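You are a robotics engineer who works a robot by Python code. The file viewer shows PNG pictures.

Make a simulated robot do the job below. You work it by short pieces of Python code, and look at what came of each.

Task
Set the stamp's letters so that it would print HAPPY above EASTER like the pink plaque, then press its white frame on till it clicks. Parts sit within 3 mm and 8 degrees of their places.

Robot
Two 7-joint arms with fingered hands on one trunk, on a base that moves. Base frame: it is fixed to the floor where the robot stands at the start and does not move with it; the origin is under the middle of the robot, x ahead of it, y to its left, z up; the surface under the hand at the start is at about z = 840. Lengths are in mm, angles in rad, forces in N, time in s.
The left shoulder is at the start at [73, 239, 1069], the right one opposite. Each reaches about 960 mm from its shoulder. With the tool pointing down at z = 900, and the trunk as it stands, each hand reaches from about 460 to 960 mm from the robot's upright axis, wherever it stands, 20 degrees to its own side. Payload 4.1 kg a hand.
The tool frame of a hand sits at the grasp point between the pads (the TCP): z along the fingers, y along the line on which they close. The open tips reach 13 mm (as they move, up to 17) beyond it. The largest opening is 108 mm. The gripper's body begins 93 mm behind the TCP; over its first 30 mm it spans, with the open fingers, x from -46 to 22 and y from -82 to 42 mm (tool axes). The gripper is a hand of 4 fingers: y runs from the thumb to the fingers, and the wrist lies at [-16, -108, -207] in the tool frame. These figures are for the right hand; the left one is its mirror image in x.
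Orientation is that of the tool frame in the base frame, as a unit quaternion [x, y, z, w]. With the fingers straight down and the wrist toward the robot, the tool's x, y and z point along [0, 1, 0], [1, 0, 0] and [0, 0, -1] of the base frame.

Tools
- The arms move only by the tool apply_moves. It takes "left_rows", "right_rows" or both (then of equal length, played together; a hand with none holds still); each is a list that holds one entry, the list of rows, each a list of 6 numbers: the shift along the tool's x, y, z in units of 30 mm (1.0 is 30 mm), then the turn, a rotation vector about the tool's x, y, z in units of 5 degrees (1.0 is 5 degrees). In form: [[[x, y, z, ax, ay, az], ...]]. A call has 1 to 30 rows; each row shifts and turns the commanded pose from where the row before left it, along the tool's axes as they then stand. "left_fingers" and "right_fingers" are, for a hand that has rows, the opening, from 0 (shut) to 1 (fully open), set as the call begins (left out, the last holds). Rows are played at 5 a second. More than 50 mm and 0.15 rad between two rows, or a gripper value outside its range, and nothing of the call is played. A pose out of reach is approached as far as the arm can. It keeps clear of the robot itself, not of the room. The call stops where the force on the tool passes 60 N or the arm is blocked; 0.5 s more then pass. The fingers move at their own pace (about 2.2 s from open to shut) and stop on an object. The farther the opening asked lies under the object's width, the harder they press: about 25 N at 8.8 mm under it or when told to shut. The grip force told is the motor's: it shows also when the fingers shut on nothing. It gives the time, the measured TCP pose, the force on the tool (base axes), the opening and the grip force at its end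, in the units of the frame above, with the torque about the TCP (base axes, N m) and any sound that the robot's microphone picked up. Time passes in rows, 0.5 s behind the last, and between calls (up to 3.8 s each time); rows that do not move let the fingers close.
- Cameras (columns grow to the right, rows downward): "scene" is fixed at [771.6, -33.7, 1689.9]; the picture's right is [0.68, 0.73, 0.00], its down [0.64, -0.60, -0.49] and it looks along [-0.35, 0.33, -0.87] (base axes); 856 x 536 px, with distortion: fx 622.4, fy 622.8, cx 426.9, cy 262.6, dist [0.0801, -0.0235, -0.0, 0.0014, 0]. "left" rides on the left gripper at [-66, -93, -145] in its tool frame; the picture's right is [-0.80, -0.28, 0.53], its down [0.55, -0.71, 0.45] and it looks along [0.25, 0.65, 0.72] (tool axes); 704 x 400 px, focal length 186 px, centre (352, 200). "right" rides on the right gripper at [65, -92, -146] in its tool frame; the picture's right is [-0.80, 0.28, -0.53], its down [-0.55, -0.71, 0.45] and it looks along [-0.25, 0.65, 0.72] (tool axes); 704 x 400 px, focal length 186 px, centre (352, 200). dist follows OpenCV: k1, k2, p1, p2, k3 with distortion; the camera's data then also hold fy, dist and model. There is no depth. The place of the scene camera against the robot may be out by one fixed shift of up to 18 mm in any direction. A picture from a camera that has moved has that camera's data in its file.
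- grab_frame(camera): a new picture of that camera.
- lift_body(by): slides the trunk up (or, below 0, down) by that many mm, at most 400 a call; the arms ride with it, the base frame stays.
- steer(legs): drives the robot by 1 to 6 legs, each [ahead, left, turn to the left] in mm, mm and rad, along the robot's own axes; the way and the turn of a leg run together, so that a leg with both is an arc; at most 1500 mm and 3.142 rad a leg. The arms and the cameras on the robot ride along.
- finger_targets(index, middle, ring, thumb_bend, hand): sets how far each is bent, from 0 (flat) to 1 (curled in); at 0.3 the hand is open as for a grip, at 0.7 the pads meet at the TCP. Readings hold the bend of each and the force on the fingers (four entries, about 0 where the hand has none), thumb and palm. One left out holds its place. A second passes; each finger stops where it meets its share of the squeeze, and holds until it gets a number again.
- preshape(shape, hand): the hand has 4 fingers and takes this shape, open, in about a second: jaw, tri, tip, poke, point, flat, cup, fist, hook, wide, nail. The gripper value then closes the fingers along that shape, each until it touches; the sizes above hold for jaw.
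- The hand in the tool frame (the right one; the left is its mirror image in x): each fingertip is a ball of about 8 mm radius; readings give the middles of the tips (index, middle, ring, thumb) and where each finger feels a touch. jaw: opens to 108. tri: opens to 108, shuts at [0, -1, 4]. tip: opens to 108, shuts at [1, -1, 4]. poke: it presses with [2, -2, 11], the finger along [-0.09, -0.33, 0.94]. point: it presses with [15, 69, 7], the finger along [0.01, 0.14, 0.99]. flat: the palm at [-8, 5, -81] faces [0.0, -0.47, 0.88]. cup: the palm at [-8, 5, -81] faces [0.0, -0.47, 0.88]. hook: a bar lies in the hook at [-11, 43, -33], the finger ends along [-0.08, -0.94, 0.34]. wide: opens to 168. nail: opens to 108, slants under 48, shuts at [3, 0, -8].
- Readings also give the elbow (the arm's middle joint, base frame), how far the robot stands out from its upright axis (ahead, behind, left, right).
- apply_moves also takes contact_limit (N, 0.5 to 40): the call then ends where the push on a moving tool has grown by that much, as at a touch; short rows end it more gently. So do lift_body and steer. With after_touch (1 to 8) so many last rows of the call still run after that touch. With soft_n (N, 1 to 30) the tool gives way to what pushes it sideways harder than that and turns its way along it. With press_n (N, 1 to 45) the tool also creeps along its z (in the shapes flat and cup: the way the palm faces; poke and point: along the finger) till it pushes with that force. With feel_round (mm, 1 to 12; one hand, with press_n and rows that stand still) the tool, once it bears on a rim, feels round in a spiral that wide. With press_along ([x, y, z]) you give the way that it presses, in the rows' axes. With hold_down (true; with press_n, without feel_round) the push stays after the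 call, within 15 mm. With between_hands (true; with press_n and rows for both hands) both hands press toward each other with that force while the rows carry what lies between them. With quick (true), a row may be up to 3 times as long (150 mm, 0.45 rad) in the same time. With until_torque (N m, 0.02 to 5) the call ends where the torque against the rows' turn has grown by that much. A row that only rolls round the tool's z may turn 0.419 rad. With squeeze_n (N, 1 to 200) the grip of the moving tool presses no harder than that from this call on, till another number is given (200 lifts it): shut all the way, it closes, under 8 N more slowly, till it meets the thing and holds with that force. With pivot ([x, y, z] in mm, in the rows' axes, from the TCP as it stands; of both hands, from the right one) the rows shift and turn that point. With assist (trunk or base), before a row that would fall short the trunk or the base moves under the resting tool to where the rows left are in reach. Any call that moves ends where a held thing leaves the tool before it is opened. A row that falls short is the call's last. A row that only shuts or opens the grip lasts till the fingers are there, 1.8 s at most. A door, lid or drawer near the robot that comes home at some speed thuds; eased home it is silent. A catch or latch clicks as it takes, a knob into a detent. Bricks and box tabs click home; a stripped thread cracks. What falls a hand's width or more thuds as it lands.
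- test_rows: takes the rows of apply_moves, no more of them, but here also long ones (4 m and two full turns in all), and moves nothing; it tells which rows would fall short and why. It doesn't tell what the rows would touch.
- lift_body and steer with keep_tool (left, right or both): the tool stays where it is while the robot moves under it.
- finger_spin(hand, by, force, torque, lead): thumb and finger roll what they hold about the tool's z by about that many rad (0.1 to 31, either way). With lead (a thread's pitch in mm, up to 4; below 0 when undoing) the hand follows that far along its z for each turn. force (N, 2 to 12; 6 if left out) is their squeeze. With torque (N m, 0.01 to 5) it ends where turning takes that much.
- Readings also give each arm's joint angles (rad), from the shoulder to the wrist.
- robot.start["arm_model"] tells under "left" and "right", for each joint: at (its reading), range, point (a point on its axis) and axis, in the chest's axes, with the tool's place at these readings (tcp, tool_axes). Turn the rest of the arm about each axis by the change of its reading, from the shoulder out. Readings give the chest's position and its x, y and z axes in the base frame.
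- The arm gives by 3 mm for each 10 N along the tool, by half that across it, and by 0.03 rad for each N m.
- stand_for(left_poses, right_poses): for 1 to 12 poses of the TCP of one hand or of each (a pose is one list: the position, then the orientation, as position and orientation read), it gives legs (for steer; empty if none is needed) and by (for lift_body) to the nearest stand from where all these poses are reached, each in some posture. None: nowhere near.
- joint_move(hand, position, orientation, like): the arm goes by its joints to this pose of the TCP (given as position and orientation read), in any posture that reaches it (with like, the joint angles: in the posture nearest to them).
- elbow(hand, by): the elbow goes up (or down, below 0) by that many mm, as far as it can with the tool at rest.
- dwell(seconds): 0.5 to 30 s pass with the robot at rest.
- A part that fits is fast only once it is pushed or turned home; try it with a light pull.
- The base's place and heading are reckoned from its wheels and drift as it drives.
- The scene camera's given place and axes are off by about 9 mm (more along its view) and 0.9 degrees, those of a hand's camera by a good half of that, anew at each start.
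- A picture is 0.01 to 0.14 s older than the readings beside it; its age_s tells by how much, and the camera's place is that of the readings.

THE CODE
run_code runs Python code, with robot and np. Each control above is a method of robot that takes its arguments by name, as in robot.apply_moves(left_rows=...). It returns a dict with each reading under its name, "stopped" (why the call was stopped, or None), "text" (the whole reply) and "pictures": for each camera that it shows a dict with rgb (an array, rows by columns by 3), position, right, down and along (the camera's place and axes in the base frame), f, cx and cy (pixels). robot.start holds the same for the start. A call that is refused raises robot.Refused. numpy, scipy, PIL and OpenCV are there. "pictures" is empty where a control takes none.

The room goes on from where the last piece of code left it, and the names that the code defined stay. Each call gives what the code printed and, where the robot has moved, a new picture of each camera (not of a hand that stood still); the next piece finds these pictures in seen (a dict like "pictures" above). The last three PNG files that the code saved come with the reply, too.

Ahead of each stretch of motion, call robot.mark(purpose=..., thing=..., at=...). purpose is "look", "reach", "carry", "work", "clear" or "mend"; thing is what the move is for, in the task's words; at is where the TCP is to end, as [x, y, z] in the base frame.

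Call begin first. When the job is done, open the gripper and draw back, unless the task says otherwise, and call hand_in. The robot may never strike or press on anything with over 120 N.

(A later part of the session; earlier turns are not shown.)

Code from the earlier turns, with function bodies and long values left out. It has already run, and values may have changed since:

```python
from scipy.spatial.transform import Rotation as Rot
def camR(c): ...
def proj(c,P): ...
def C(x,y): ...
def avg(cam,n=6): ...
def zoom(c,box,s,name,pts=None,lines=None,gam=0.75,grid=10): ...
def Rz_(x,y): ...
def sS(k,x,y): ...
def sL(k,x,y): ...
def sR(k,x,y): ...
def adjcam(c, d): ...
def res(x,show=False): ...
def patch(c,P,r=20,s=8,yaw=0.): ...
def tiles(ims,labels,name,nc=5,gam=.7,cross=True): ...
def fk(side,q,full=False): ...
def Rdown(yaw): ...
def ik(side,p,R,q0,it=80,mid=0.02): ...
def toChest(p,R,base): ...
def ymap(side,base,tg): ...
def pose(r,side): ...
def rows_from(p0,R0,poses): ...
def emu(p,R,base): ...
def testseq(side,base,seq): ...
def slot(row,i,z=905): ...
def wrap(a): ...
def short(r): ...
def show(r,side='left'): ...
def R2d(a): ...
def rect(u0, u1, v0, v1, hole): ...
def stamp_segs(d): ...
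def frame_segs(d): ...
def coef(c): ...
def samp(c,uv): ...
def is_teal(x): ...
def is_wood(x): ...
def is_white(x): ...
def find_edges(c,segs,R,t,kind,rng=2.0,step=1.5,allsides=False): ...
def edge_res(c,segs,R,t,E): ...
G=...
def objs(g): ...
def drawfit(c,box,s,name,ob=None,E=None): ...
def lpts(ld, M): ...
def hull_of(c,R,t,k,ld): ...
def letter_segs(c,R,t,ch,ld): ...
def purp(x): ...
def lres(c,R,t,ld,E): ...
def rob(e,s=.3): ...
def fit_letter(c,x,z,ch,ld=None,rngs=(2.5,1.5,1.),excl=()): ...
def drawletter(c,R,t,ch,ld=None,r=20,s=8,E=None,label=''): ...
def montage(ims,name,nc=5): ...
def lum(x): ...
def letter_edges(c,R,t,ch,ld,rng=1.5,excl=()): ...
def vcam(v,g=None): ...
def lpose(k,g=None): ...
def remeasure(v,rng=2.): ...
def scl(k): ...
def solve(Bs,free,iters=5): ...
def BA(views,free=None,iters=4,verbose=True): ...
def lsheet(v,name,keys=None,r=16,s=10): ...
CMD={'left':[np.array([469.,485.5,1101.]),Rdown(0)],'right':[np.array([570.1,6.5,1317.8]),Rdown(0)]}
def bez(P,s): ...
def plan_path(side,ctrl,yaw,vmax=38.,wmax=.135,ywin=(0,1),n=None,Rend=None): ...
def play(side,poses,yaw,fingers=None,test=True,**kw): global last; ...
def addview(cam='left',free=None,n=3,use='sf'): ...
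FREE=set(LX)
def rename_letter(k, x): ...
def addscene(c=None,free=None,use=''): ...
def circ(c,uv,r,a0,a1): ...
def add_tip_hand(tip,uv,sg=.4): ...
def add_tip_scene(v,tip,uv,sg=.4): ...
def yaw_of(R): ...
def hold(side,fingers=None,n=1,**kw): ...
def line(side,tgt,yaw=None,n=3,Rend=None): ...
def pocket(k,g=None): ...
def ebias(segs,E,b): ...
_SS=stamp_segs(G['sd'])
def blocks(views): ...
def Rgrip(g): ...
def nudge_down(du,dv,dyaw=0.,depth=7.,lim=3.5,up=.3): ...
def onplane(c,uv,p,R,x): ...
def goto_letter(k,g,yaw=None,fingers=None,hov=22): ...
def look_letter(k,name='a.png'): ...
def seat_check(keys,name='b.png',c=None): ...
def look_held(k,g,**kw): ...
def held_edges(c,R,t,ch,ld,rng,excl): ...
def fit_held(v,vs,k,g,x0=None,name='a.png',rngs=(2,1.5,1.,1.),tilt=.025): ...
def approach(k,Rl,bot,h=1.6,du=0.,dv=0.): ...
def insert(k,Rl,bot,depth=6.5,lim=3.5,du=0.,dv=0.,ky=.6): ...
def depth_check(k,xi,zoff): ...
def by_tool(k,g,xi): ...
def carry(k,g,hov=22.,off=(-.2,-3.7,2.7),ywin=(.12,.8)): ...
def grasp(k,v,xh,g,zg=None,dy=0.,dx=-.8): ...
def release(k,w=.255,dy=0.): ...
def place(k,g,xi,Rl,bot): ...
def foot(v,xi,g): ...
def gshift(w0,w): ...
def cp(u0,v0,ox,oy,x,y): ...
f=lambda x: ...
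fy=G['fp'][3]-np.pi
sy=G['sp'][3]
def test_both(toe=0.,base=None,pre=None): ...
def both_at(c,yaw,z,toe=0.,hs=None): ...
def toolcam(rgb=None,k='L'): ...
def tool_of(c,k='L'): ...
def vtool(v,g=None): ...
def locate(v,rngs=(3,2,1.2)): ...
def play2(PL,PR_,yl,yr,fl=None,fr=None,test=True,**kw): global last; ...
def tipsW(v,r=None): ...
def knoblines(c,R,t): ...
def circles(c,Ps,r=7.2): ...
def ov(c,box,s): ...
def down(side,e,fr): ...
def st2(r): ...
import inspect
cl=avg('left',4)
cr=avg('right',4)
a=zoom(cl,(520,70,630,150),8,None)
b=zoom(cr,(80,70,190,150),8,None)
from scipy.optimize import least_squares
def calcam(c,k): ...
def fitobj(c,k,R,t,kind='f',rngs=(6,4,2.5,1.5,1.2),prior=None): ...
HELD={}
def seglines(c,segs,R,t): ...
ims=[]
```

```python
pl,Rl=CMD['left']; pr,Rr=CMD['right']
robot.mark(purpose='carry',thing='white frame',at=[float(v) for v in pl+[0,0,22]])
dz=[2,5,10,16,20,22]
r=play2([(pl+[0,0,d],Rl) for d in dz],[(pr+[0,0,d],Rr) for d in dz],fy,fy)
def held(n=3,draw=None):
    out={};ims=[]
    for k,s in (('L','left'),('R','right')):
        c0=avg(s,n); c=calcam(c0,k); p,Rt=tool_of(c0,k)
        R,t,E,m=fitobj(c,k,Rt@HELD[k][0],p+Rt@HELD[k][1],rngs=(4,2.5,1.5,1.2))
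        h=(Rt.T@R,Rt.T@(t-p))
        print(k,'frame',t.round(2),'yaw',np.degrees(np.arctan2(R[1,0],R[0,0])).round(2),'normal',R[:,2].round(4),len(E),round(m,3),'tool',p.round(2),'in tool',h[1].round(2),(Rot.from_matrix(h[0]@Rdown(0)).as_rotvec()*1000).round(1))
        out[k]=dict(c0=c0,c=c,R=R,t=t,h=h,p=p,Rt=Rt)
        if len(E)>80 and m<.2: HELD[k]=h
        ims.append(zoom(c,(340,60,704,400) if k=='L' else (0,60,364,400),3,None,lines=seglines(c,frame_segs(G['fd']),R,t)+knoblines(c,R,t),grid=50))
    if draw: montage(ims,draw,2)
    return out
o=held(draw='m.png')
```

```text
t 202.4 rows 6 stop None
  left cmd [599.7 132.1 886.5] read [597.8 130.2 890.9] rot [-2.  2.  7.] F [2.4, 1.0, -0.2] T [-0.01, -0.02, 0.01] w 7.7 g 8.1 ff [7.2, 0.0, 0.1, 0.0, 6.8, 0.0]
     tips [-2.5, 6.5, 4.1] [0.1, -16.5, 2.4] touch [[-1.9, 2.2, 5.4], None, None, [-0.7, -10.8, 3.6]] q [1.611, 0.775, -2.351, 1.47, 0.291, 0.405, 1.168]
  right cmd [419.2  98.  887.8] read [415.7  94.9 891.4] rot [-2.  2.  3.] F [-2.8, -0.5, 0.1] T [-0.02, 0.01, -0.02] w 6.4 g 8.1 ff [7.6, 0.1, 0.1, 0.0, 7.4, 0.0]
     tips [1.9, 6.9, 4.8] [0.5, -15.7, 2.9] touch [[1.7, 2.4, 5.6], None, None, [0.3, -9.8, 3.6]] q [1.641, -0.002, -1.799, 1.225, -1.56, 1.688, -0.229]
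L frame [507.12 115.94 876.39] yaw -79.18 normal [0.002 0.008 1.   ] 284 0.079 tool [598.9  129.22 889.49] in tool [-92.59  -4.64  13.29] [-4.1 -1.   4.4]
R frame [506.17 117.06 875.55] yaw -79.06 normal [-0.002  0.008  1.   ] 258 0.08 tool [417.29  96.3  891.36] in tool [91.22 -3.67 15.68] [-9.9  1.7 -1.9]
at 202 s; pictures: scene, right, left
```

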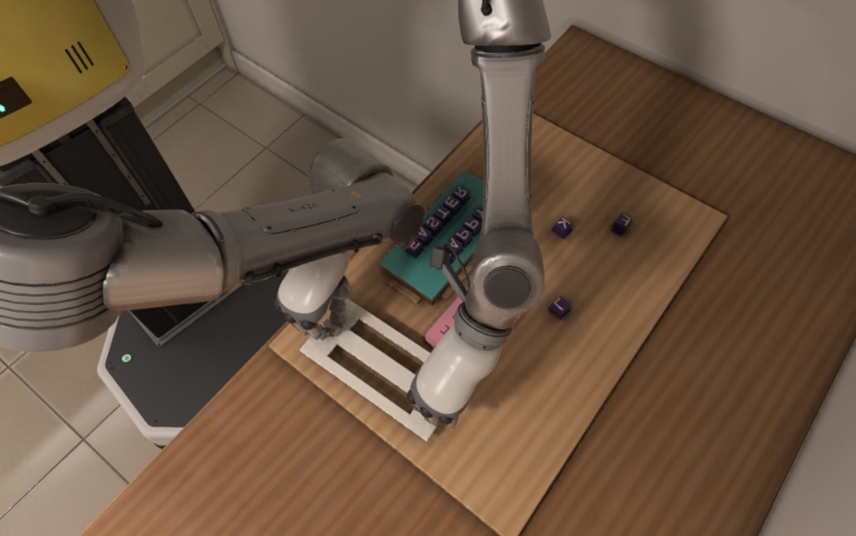

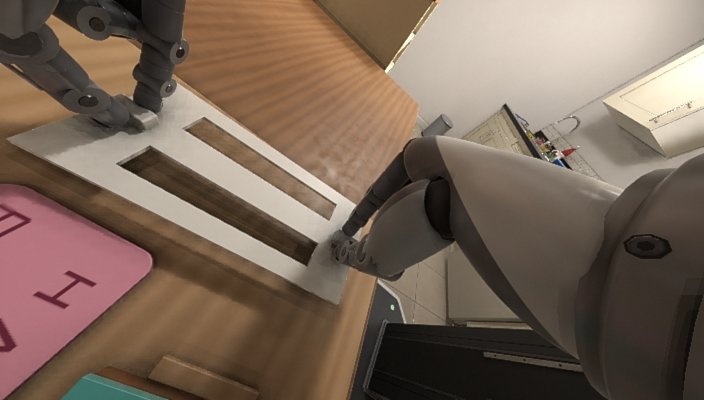

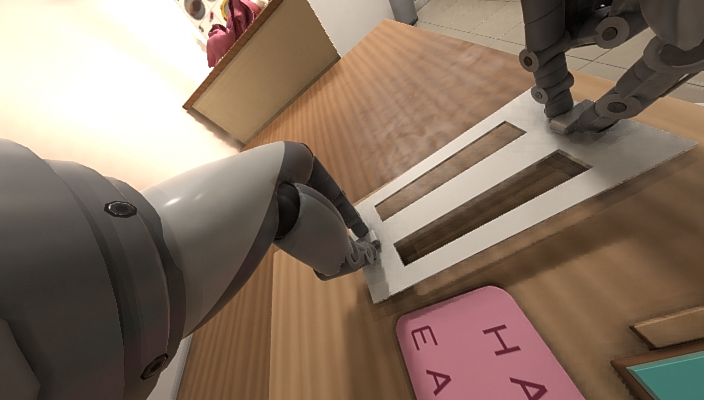

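```python
pl,Rl=CMD['left']; pr,Rr=CMD['right']; mid=(pl+pr)/2
sc=G['sp'][:3]
tgt=np.r_[sc[:2]+(R2d(sy)@[4.2,0,0])[:2]+[0.8,1.0],922.]
dyaw=sy-np.radians(-79.12)
def rigid(m,a):
    Rz=R2d(a); return (m+Rz@(pl-mid),Rz@Rl),(m+Rz@(pr-mid),Rz@Rr)
N=26; PL=[];PR=[]
sm=lambda u:(lambda u:u*u*(3-2*u))(np.clip(u,0,1))
for i in range(1,N+1):
    u=i/N; s=sm(u); sa=sm(u/0.95)
    z=mid[2]+(932-mid[2])*sm(u/0.33)+(tgt[2]-932)*sm((u-.75)/.25)
    m=np.r_[mid[:2]+(tgt[:2]-mid[:2])*s,z]
    a,b=rigid(m,dyaw*sa); PL.append(a);PR.append(b)
    # distance of frame outline to the stamp
    P=np.array([m+R2d(fy+dyaw*sa)@[x-4,y,0] for x in np.linspace(-50,50,5) for y in np.linspace(-108,108,9)])
    q=(P-sc)@R2d(sy); d=np.linalg.norm(np.maximum(abs(q[:,:2])-[50,108],0),axis=1).min()
    print(i,m.round(1),round(np.degrees(dyaw*sa),1),'gap to stamp',round(d),'frame bottom',round(z+3-16.5))
t=robot.test_rows(left_rows=[rows_from(*CMD['left'],PL)],right_rows=[rows_from(*CMD['right'],PR)]); print(t['text'][:1200])
```

```text
1 [509.1 116.  888.8] 0.4 gap to stamp 66 frame bottom 875
2 [508.  118.8 893.3] 1.6 gap to stamp 63 frame bottom 880
3 [506.3 123.2 899.8] 3.6 gap to stamp 59 frame bottom 886
4 [504.  129.1 907.3] 6.1 gap to stamp 53 frame bottom 894
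5 [501.2 136.3 915.1] 9.3 gap to stamp 44 frame bottom 902
6 [497.9 144.8 922.3] 13.0 gap to stamp 33 frame bottom 909
7 [494.2 154.3 928. ] 17.1 gap to stamp 21 frame bottom 914
8 [490.1 164.7 931.4] 21.6 gap to stamp 9 frame bottom 918
9 [485.8 175.9 932. ] 26.4 gap to stamp 0 frame bottom 918
10 [481.2 187.6 932. ] 31.4 gap to stamp 0 frame bottom 918
11 [476.5 199.8 932. ] 36.6 gap to stamp 0 frame bottom 918
12 [471.6 212.3 932. ] 41.8 gap to stamp 0 frame bottom 918
13 [466.6 225.  932. ] 47.1 gap to stamp 0 frame bottom 918
14 [461.7 237.6 932. ] 52.4 gap to stamp 0 frame bottom 918
15 [456.8 250.1 932. ] 57.5 gap to stamp 0 frame bottom 918
16 [452.1 262.3 932. ] 62.5 gap to stamp 0 frame bottom 918
17 [447.5 274.1 932. ] 67.2 gap to stamp 0 frame bottom 918
18 [443.2 285.2 932. ] 71.6 gap to stamp 0 frame bottom 918
19 [439.1 295.6 932. ] 75.6 gap to stamp 0 frame bottom 918
20 [435.4 305.1 931.8] 79.1 gap to stamp 0 frame bottom 918
21 [432.1 313.6 930.6] 82.1 gap to stamp 0 frame bottom 917
22 [429.3 320.8 928.7] 84.5 gap to stamp 0 frame bottom 915
23 [427.  326.8 926.4] 86.2 gap to stamp 0 frame bottom 913
24 [425.3 331.2 924.3] 87.2 gap to stamp 0 frame bottom 911
25 [424.2 333.9 922.6] 87.4 gap to stamp 0 frame bottom 909
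26 [423.8 334.9 922. ] 87.4 gap to stamp 0 frame bottom 908
every row is in reach
left fingertips at the last pose, as now bent (base frame): [[415.0, 423.0, 921.0], [404.0, 432.0, 988.0], [401.0, 450.0, 996.0], [391.0, 421.0, 922.0]]
right fingertips at the last pose, as now bent (base frame): [[440.0, 245.0, 920.0], [432.0, 232.0, 988.0], [432.0, 215.0, 996.0], [418.0, 240.0, 922.0]]
at 202 s; pictures: scene
```

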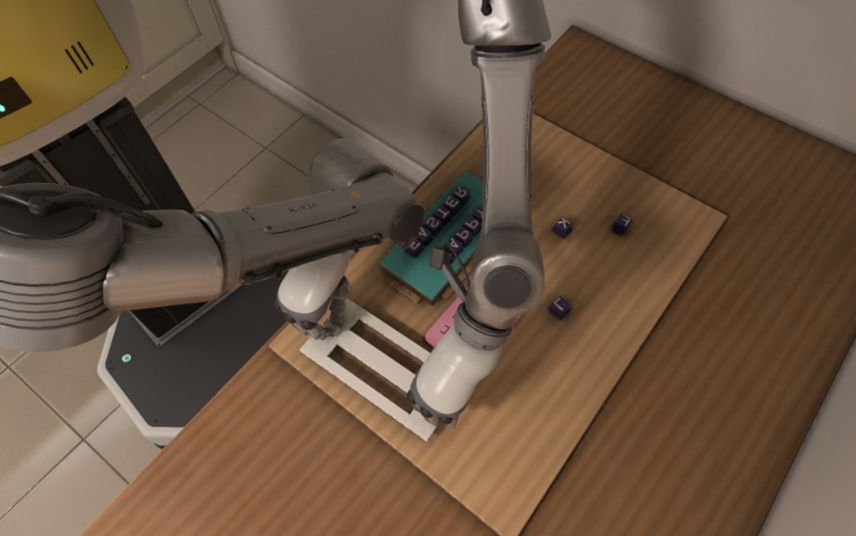

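```python
N=30; PL=[];PR=[]
for i in range(1,N+1):
    u=i/N; s=sm(u); sa=sm(u/0.97)
    z=mid[2]+(932-mid[2])*sm(u/0.33)+(tgt[2]-932)*sm((u-.75)/.25)
    m=np.r_[mid[:2]+(tgt[:2]-mid[:2])*s,z]
    a,b=rigid(m,dyaw*sa); PL.append(a);PR.append(b)
robot.mark(purpose='carry',thing='white frame',at=[float(v) for v in PL[-1][0]])
r=play2(PL,PR,fy+dyaw,fy+dyaw)
o=held(draw='m.png')
```

```text
t 209.0 rows 30 stop None
  left cmd [410.9 425.8 921.4] read [408.4 426.  924.4] rot [-2.  4.  2.] F [-0.3, 5.3, -1.3] T [0.0, 0.0, 0.03] w 8.3 g 7.8 ff [7.1, 0.1, 0.0, 0.1, 6.3, 0.1]
     tips [-2.5, 6.5, 4.1] [0.8, -16.5, 3.1] touch [[-2.7, 2.0, 5.2], None, None, [-0.5, -9.3, 3.7]] q [1.218, 1.707, -2.094, 2.314, 0.061, -0.726, 1.909]
  right cmd [436.7 243.9 922.6] read [434.2 242.6 924.1] rot [-2.  4.  0.] F [0.9, -4.3, -0.7] T [-0.05, 0.02, 0.01] w 5.6 g 8.1 ff [6.8, 0.0, 0.1, 0.0, 6.8, 0.0]
     tips [1.1, 6.2, 4.5] [0.5, -15.7, 2.9] touch [[0.4, 2.1, 5.4], None, None, [-0.2, -9.8, 3.4]] q [1.768, -0.019, -1.702, 1.389, -2.087, 1.201, -1.302]
L frame [418.99 332.95 909.72] yaw 7.81 normal [-0.012  0.007  1.   ] 120 0.08 tool [409.77 424.68 922.95] in tool [-92.03  -3.82  13.79] [-14.6  -2.3   6. ]
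R frame [418.03 332.42 910.45] yaw 7.86 normal [-0.01   0.008  1.   ] 117 0.087 tool [433.89 242.98 926.68] in tool [90.84 -3.1  15.85] [-14.3  -5.2   3.3]
at 209 s; pictures: scene, right, left
```

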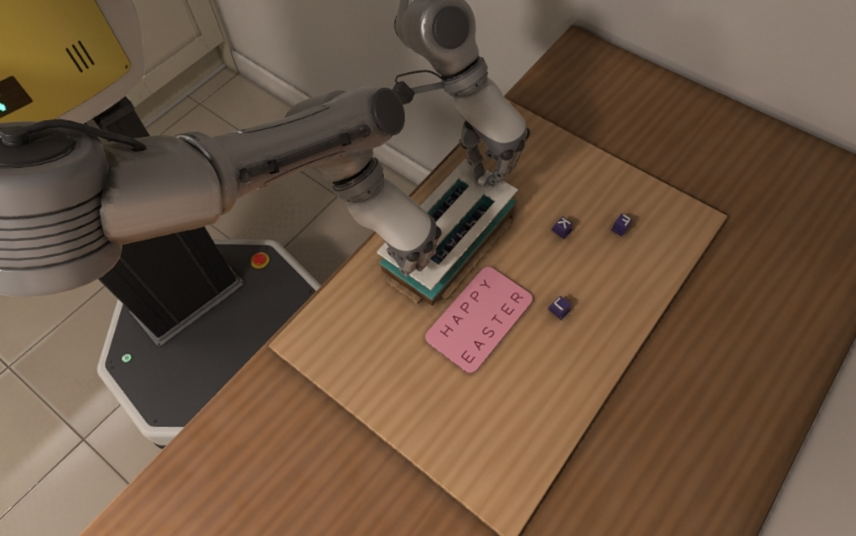

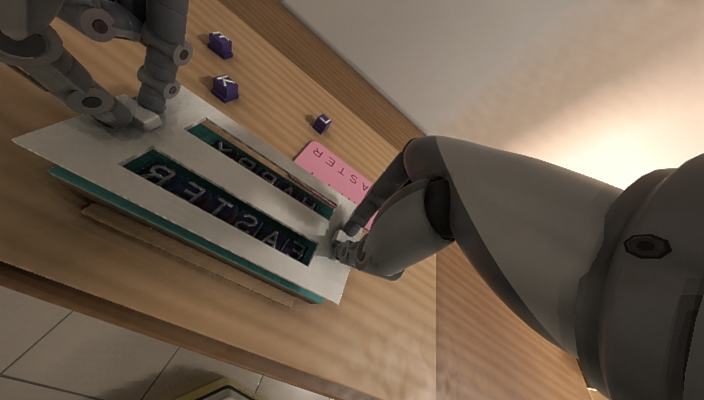

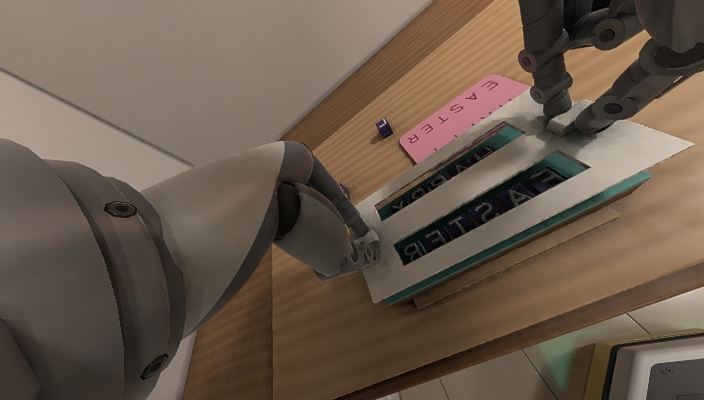

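```python
vl=addview('left',n=6,use='s'); locate(vl)
vr=addview('right',n=6,use='s'); locate(vr)
vs=avg('scene',8)
ims=[]
for v,box in ((vl,(360,90,704,320)),(vr,(0,90,360,320))):
    c=vcam(v); k=v['k']; p,Rt=tool_of(c,k)
    cc=calcam(v['c'],k); p0,Rt0=tool_of(v['c'],k)
    R,t,E,m=fitobj(cc,k,Rt0@HELD[k][0],p0+Rt0@HELD[k][1],rngs=(2.5,1.5,1.2))
    # carry over to the located camera
    Rw=camR(c).T@camR(cc); R2=Rw@R; t2=c['position']+Rw@(t-cc['position'])
    print(k,'frame - stamp',((t2-sc)@R2d(sy)).round(2),'dyaw',(np.degrees(np.arctan2(R2[1,0],R2[0,0])-sy)).round(2),'normal',(R2[:,2]@R2d(sy)).round(4),len(E),m.round(3))
    ims.append(zoom(c,box,5,f'{k}.png',lines=seglines(c,frame_segs(G['fd']),R2,t2)+seglines(c,stamp_segs(G['sd'])[:4],R2d(sy),sc),pts=np.r_[E[::3,2:4],v['E']['s'][::2,2:4]],grid=20,gam=.6))
```

```text
left tool [410.22 423.78 922.56] tool-cmd [-0.69 -1.99  1.21] rot [-6.5  3.1 -0.2] d [ 0.79 -0.47  0.23] [0.5 0.6 0.7] {'s': 12, 'xL': 43}
right tool [434.15 242.51 926.73] tool-cmd [-2.59 -1.43  4.08] rot [-4.9  4.9 -0.8] d [0.51 0.12 0.22] [-0.  -0.2  0.1] {'s': 12, 'xK': 55, 'xL': 41, 'xF': 48}
L frame - stamp [ 0.29 -1.24 31.55] dyaw -0.54 normal [-0.011  0.009  1.   ] 120 0.086
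R frame - stamp [-0.74 -1.2  32.7 ] dyaw -0.44 normal [-0.008  0.01   1.   ] 119 0.085
at 209 s; pictures: L.png, R.png
```

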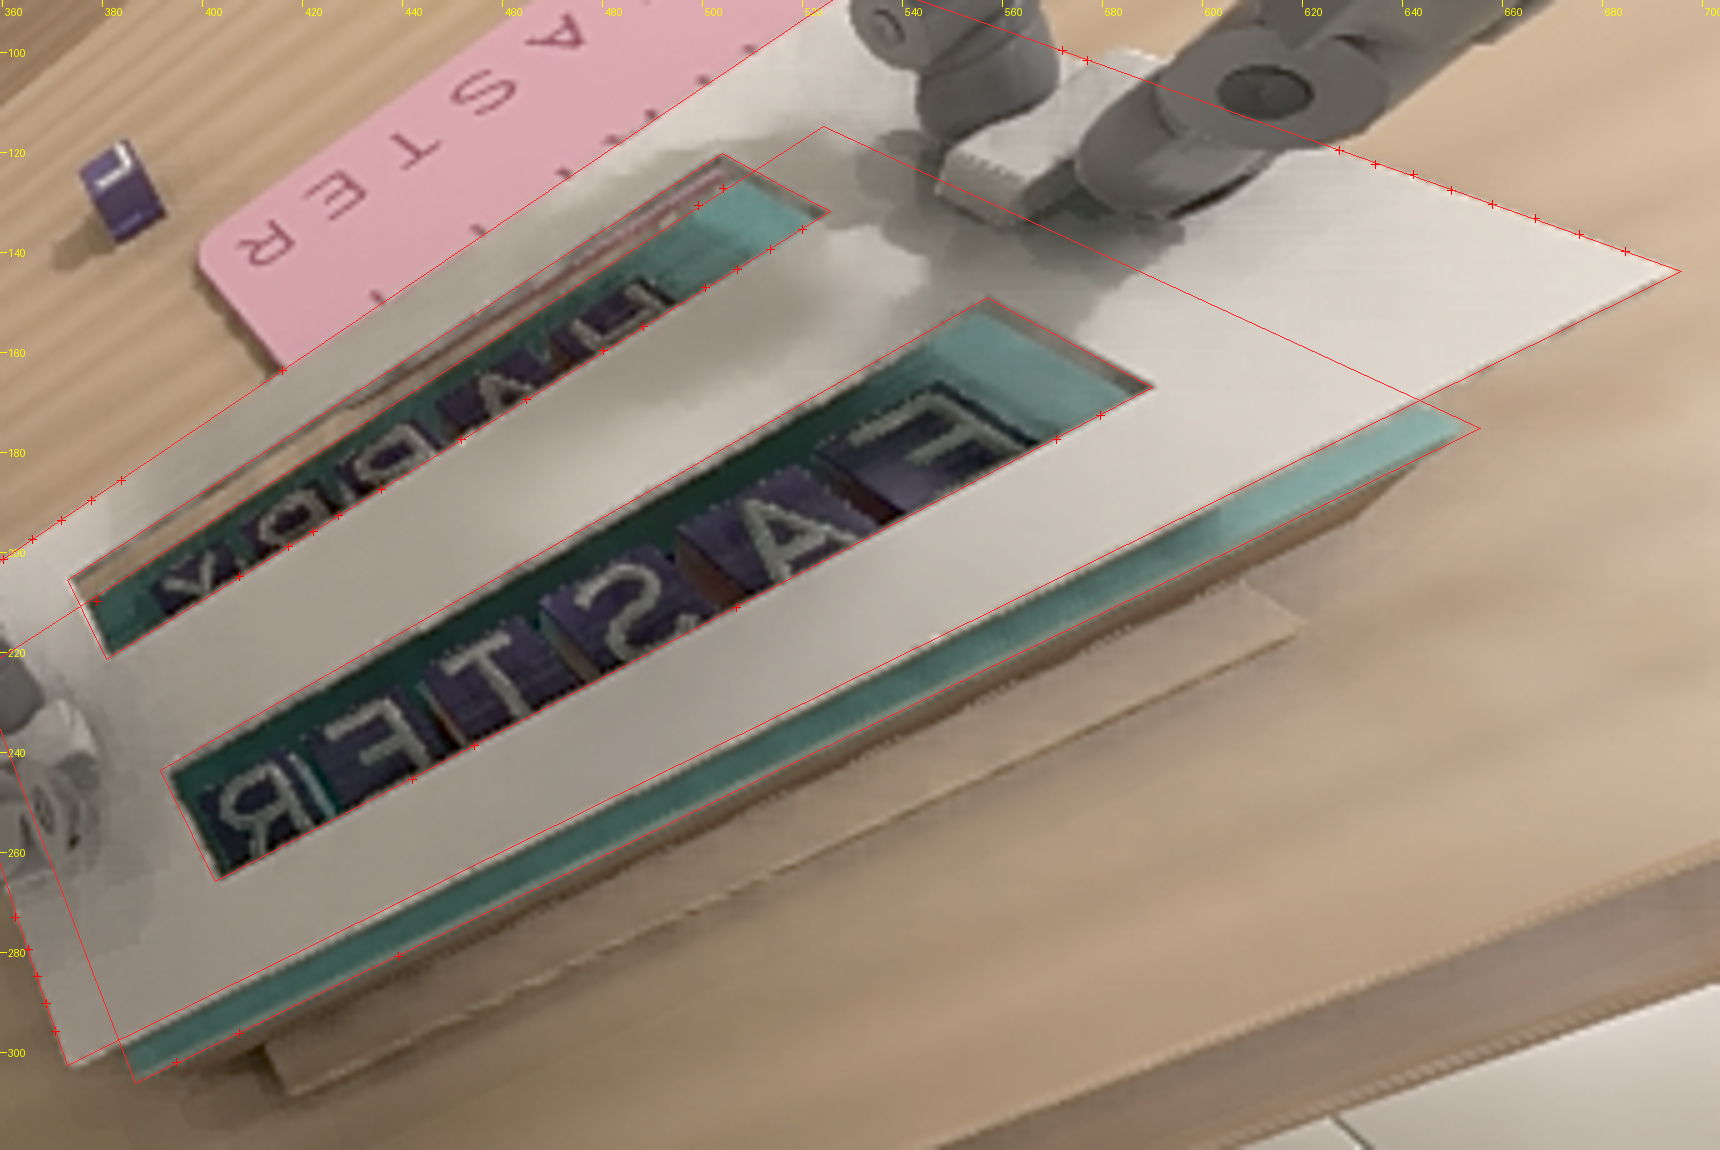

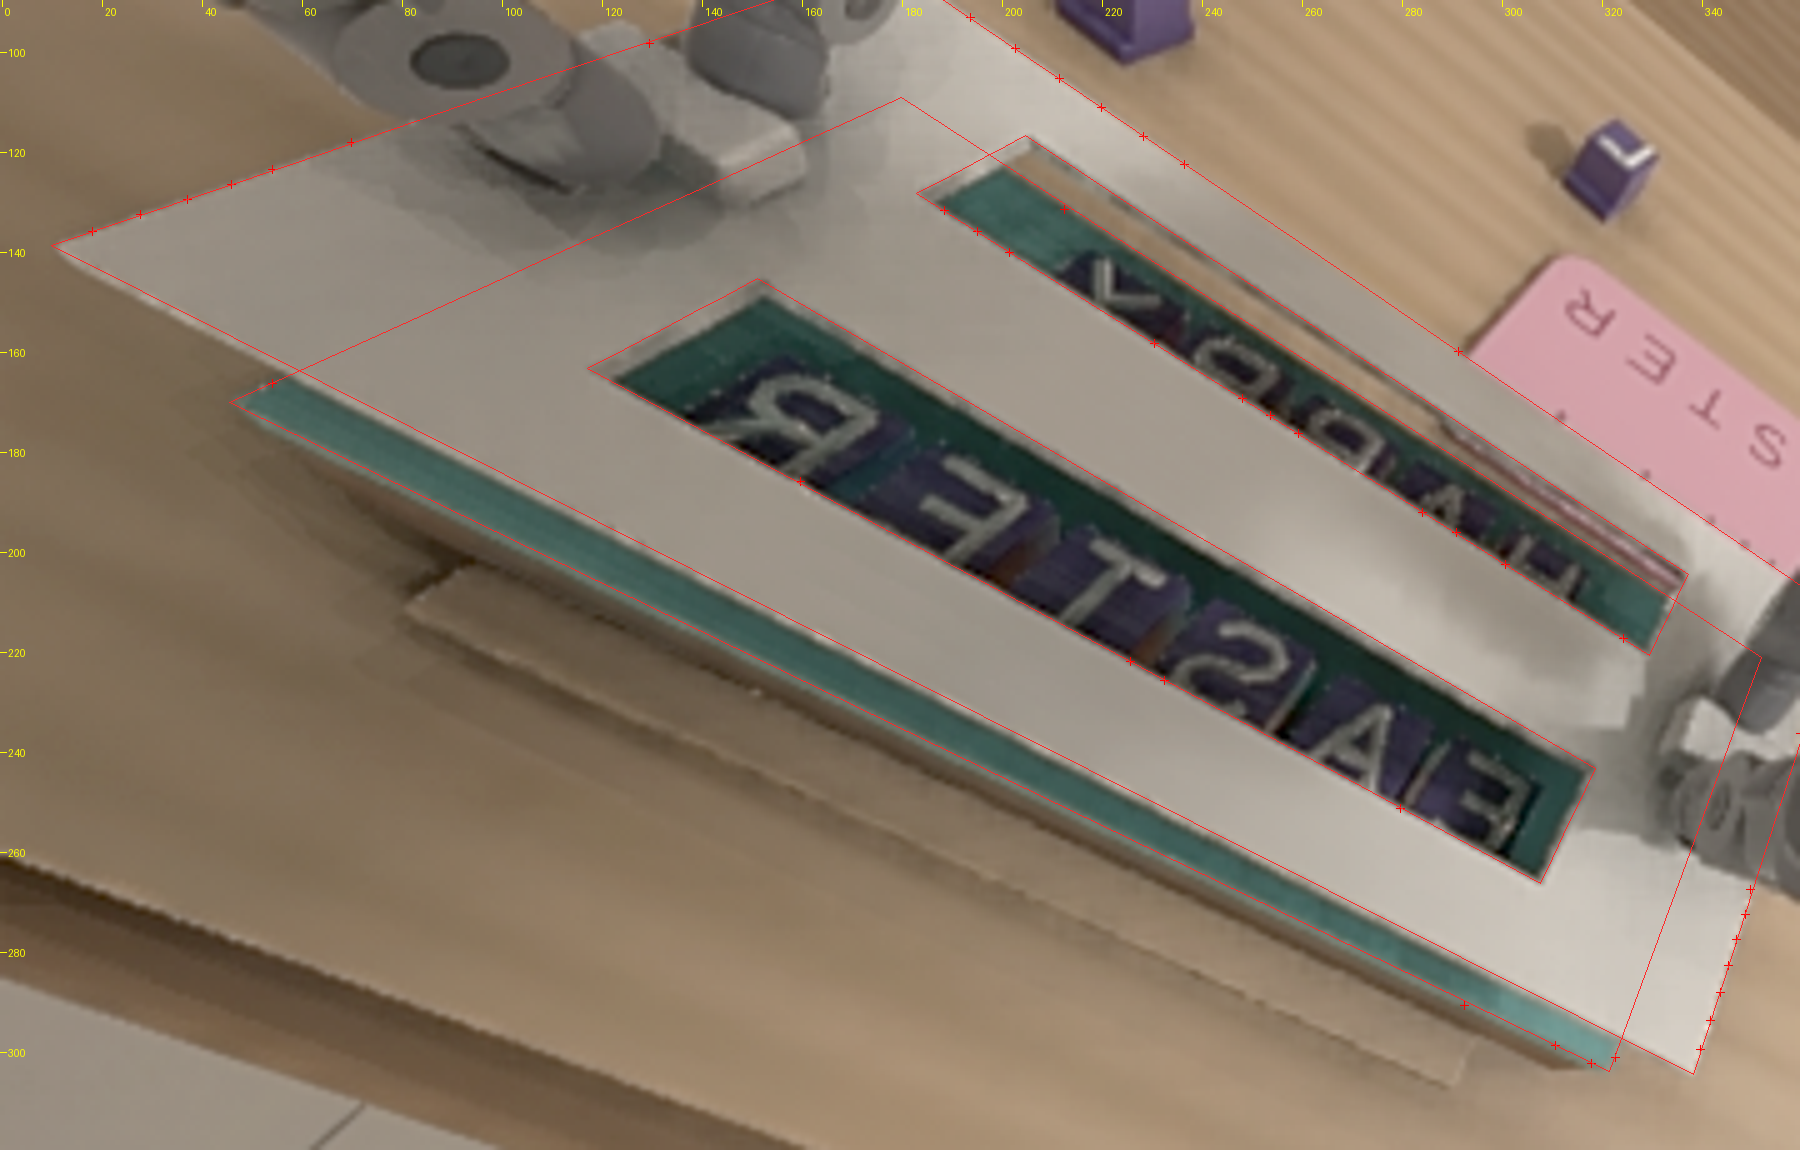

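```python
KEYS=['H','A1','P2','P1','Y','E2','A2','S','T','E1','R']
Rs=R2d(sy)
def lt(k): return pocket(k)+[0,0,G['ld'][2]-5.3]
def through(c,P,Rf,tf,mg=1.2):
    # True where points P are not hidden by the frame
    C=(c['position']-tf)@Rf; Q=(P-tf)@Rf; L,W,wl,ww,ro=G['fd']; ok=np.ones(len(P),bool)
    for z in (0,-3.2):
        s=(z-C[2])/(Q[:,2]-C[2]); X=C+s[:,None]*(Q-C)
        inw=(abs(abs(X[:,0])-ro)<ww/2-mg)&(abs(X[:,1])<wl/2-mg); out=(abs(X[:,0])>W/2+mg)|(abs(X[:,1])>L/2+mg)
        ok&=inw|out|(s>1)
    return ok
def joint(cams,Rf,tf,rngs=(2,1.5,1.2),draw=None,wS=.5):
    ks=list(cams); d={k:np.zeros(6) for k in ks}; fs=frame_segs(G['fd']); ss=stamp_segs(G['sd'])
    base={k:(calcam(cams[k],k)) for k in ks}; x=np.zeros(6+6*len(ks))
    cam=lambda x,i:adjcam(base[ks[i]],x[6+6*i:12+6*i]*[1,1,1,.002,.002,.002])
    fr=lambda x:(Rot.from_rotvec(x[3:6]/100).as_matrix()@Rf,tf+x[:3])
    for rng in rngs:
        ob=[]
        for i,k in enumerate(ks):
            c=cam(x,i); R,t=fr(x); o={}
            o['f']=find_edges(c,fs,R,t,'f',rng)
            E=find_edges(c,ss[:4],Rs,sc,'s',rng)
            if len(E):
                a=np.array([s[0] for s in ss]);b=np.array([s[1] for s in ss]);j=E[:,0].astype(int)
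                E=E[through(c,np.c_[a[j]+E[:,1:2]*(b[j]-a[j]),np.zeros(len(j))]@Rs.T+sc,R,t)]
            o['s']=E; o['l']=[]
            for q in KEYS:
                E=held_edges(c,Rs,lt(q),q[0],G['ld'],rng,[]); E=E[E[:,0]==2]
                if len(E): E=E[through(c,lpts(G['ld'],E[:,:4])@Rs.T+lt(q),R,t)]
                if len(E): o['l'].append((Rs,lt(q),E))
            for q in FREE:
                E=letter_edges(c,*lpose(q),q[0],G['ld'],rng)
                if len(E)>=14: o['l'].append((*lpose(q),E))
            ob.append(o)
        def f(x):
            r=[]; R,t=fr(x)
            for i,k in enumerate(ks):
                c=cam(x,i); o=ob[i]; b=G['b'+k]; w=wS if k=='S' else 1
                r+=[w*.4*rob(edge_res(c,fs,R,t,o['f'])+b[2],.25),w*.4*rob(edge_res(c,ss,Rs,sc,o['s'])+b[1],.25)]
                r+=[w*.4*rob(lres(c,a,t_,G['ld'],E)+b[3]*(E[:,0]<2),.4) for a,t_,E in o['l']]
                r.append(x[6+6*i:12+6*i]/(.15 if k=='S' else 1.5))
            return np.concatenate(r+[x[:6]*.01])
        s=least_squares(f,x,max_nfev=25); x=s.x
    sd=np.sqrt(np.diag(np.linalg.inv(s.jac.T@s.jac))); R,t=fr(x)
    rel=(t-sc)@Rs; rv=Rot.from_matrix(Rs.T@R).as_rotvec()
    print('+'.join(ks),'frame-stamp',rel.round(2),'rot mrad',(rv*1000).round(1),'sd',sd[:3].round(2),(sd[3:6]*10).round(1),[(len(o['f']),len(o['s']),sum(len(e[2]) for e in o['l'])) for o in ob])
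    if draw:
        ims=[]
        for i,k in enumerate(ks):
            c=cam(x,i); u=proj(c,np.array([t+R@[a*52,b*110,0] for a in(-1,1) for b in(-1,1)])); box=tuple(int(v) for v in np.r_[u.min(0)-12,u.max(0)+16])
            ls=seglines(c,fs,R,t)
            ims.append(zoom(c,box,5 if k!='S' else 8,f'{k}.png',lines=ls,pts=np.concatenate([e[2][:,4:6] for e in ob[i]['l']]+[ob[i]['s'][:,2:4]])[::2],grid=0,gam=.6))
    return R,t,rel,rv
cams=dict(L=vl['c'],R=vr['c'],S=vs)
R0=o['L']['R']; t0=sc+Rs@[0,-1,32]
for sub in ('L','R','LR'): joint({k:cams[k] for k in sub},R0,t0)
Rf,tf,rel,rv=joint(cams,R0,t0,draw=True)
```

```text
L frame-stamp [-0.54 -1.09 32.7 ] rot mrad [-7.4 -9.  -9.6] sd [0.26 0.37 0.5 ] [6.4 4.9 3.8] [(120, 12, 174)]
R frame-stamp [-0.54 -1.09 32.64] rot mrad [-10.   -7.7  -7.7] sd [0.27 0.42 0.46] [7.  4.3 4.3] [(119, 15, 266)]
L+R frame-stamp [-0.52 -1.1  32.54] rot mrad [-8.8 -8.1 -8.2] sd [0.17 0.28 0.28] [4.3 3.1 2.7] [(121, 15, 175), (117, 13, 263)]
L+R+S frame-stamp [-0.53 -1.17 32.52] rot mrad [-7.3 -8.5 -7.1] sd [0.15 0.26 0.25] [3.9 3.  2.4] [(122, 12, 177), (121, 13, 263), (53, 37, 125)]
at 209 s; pictures: L.png, R.png, S.png
```

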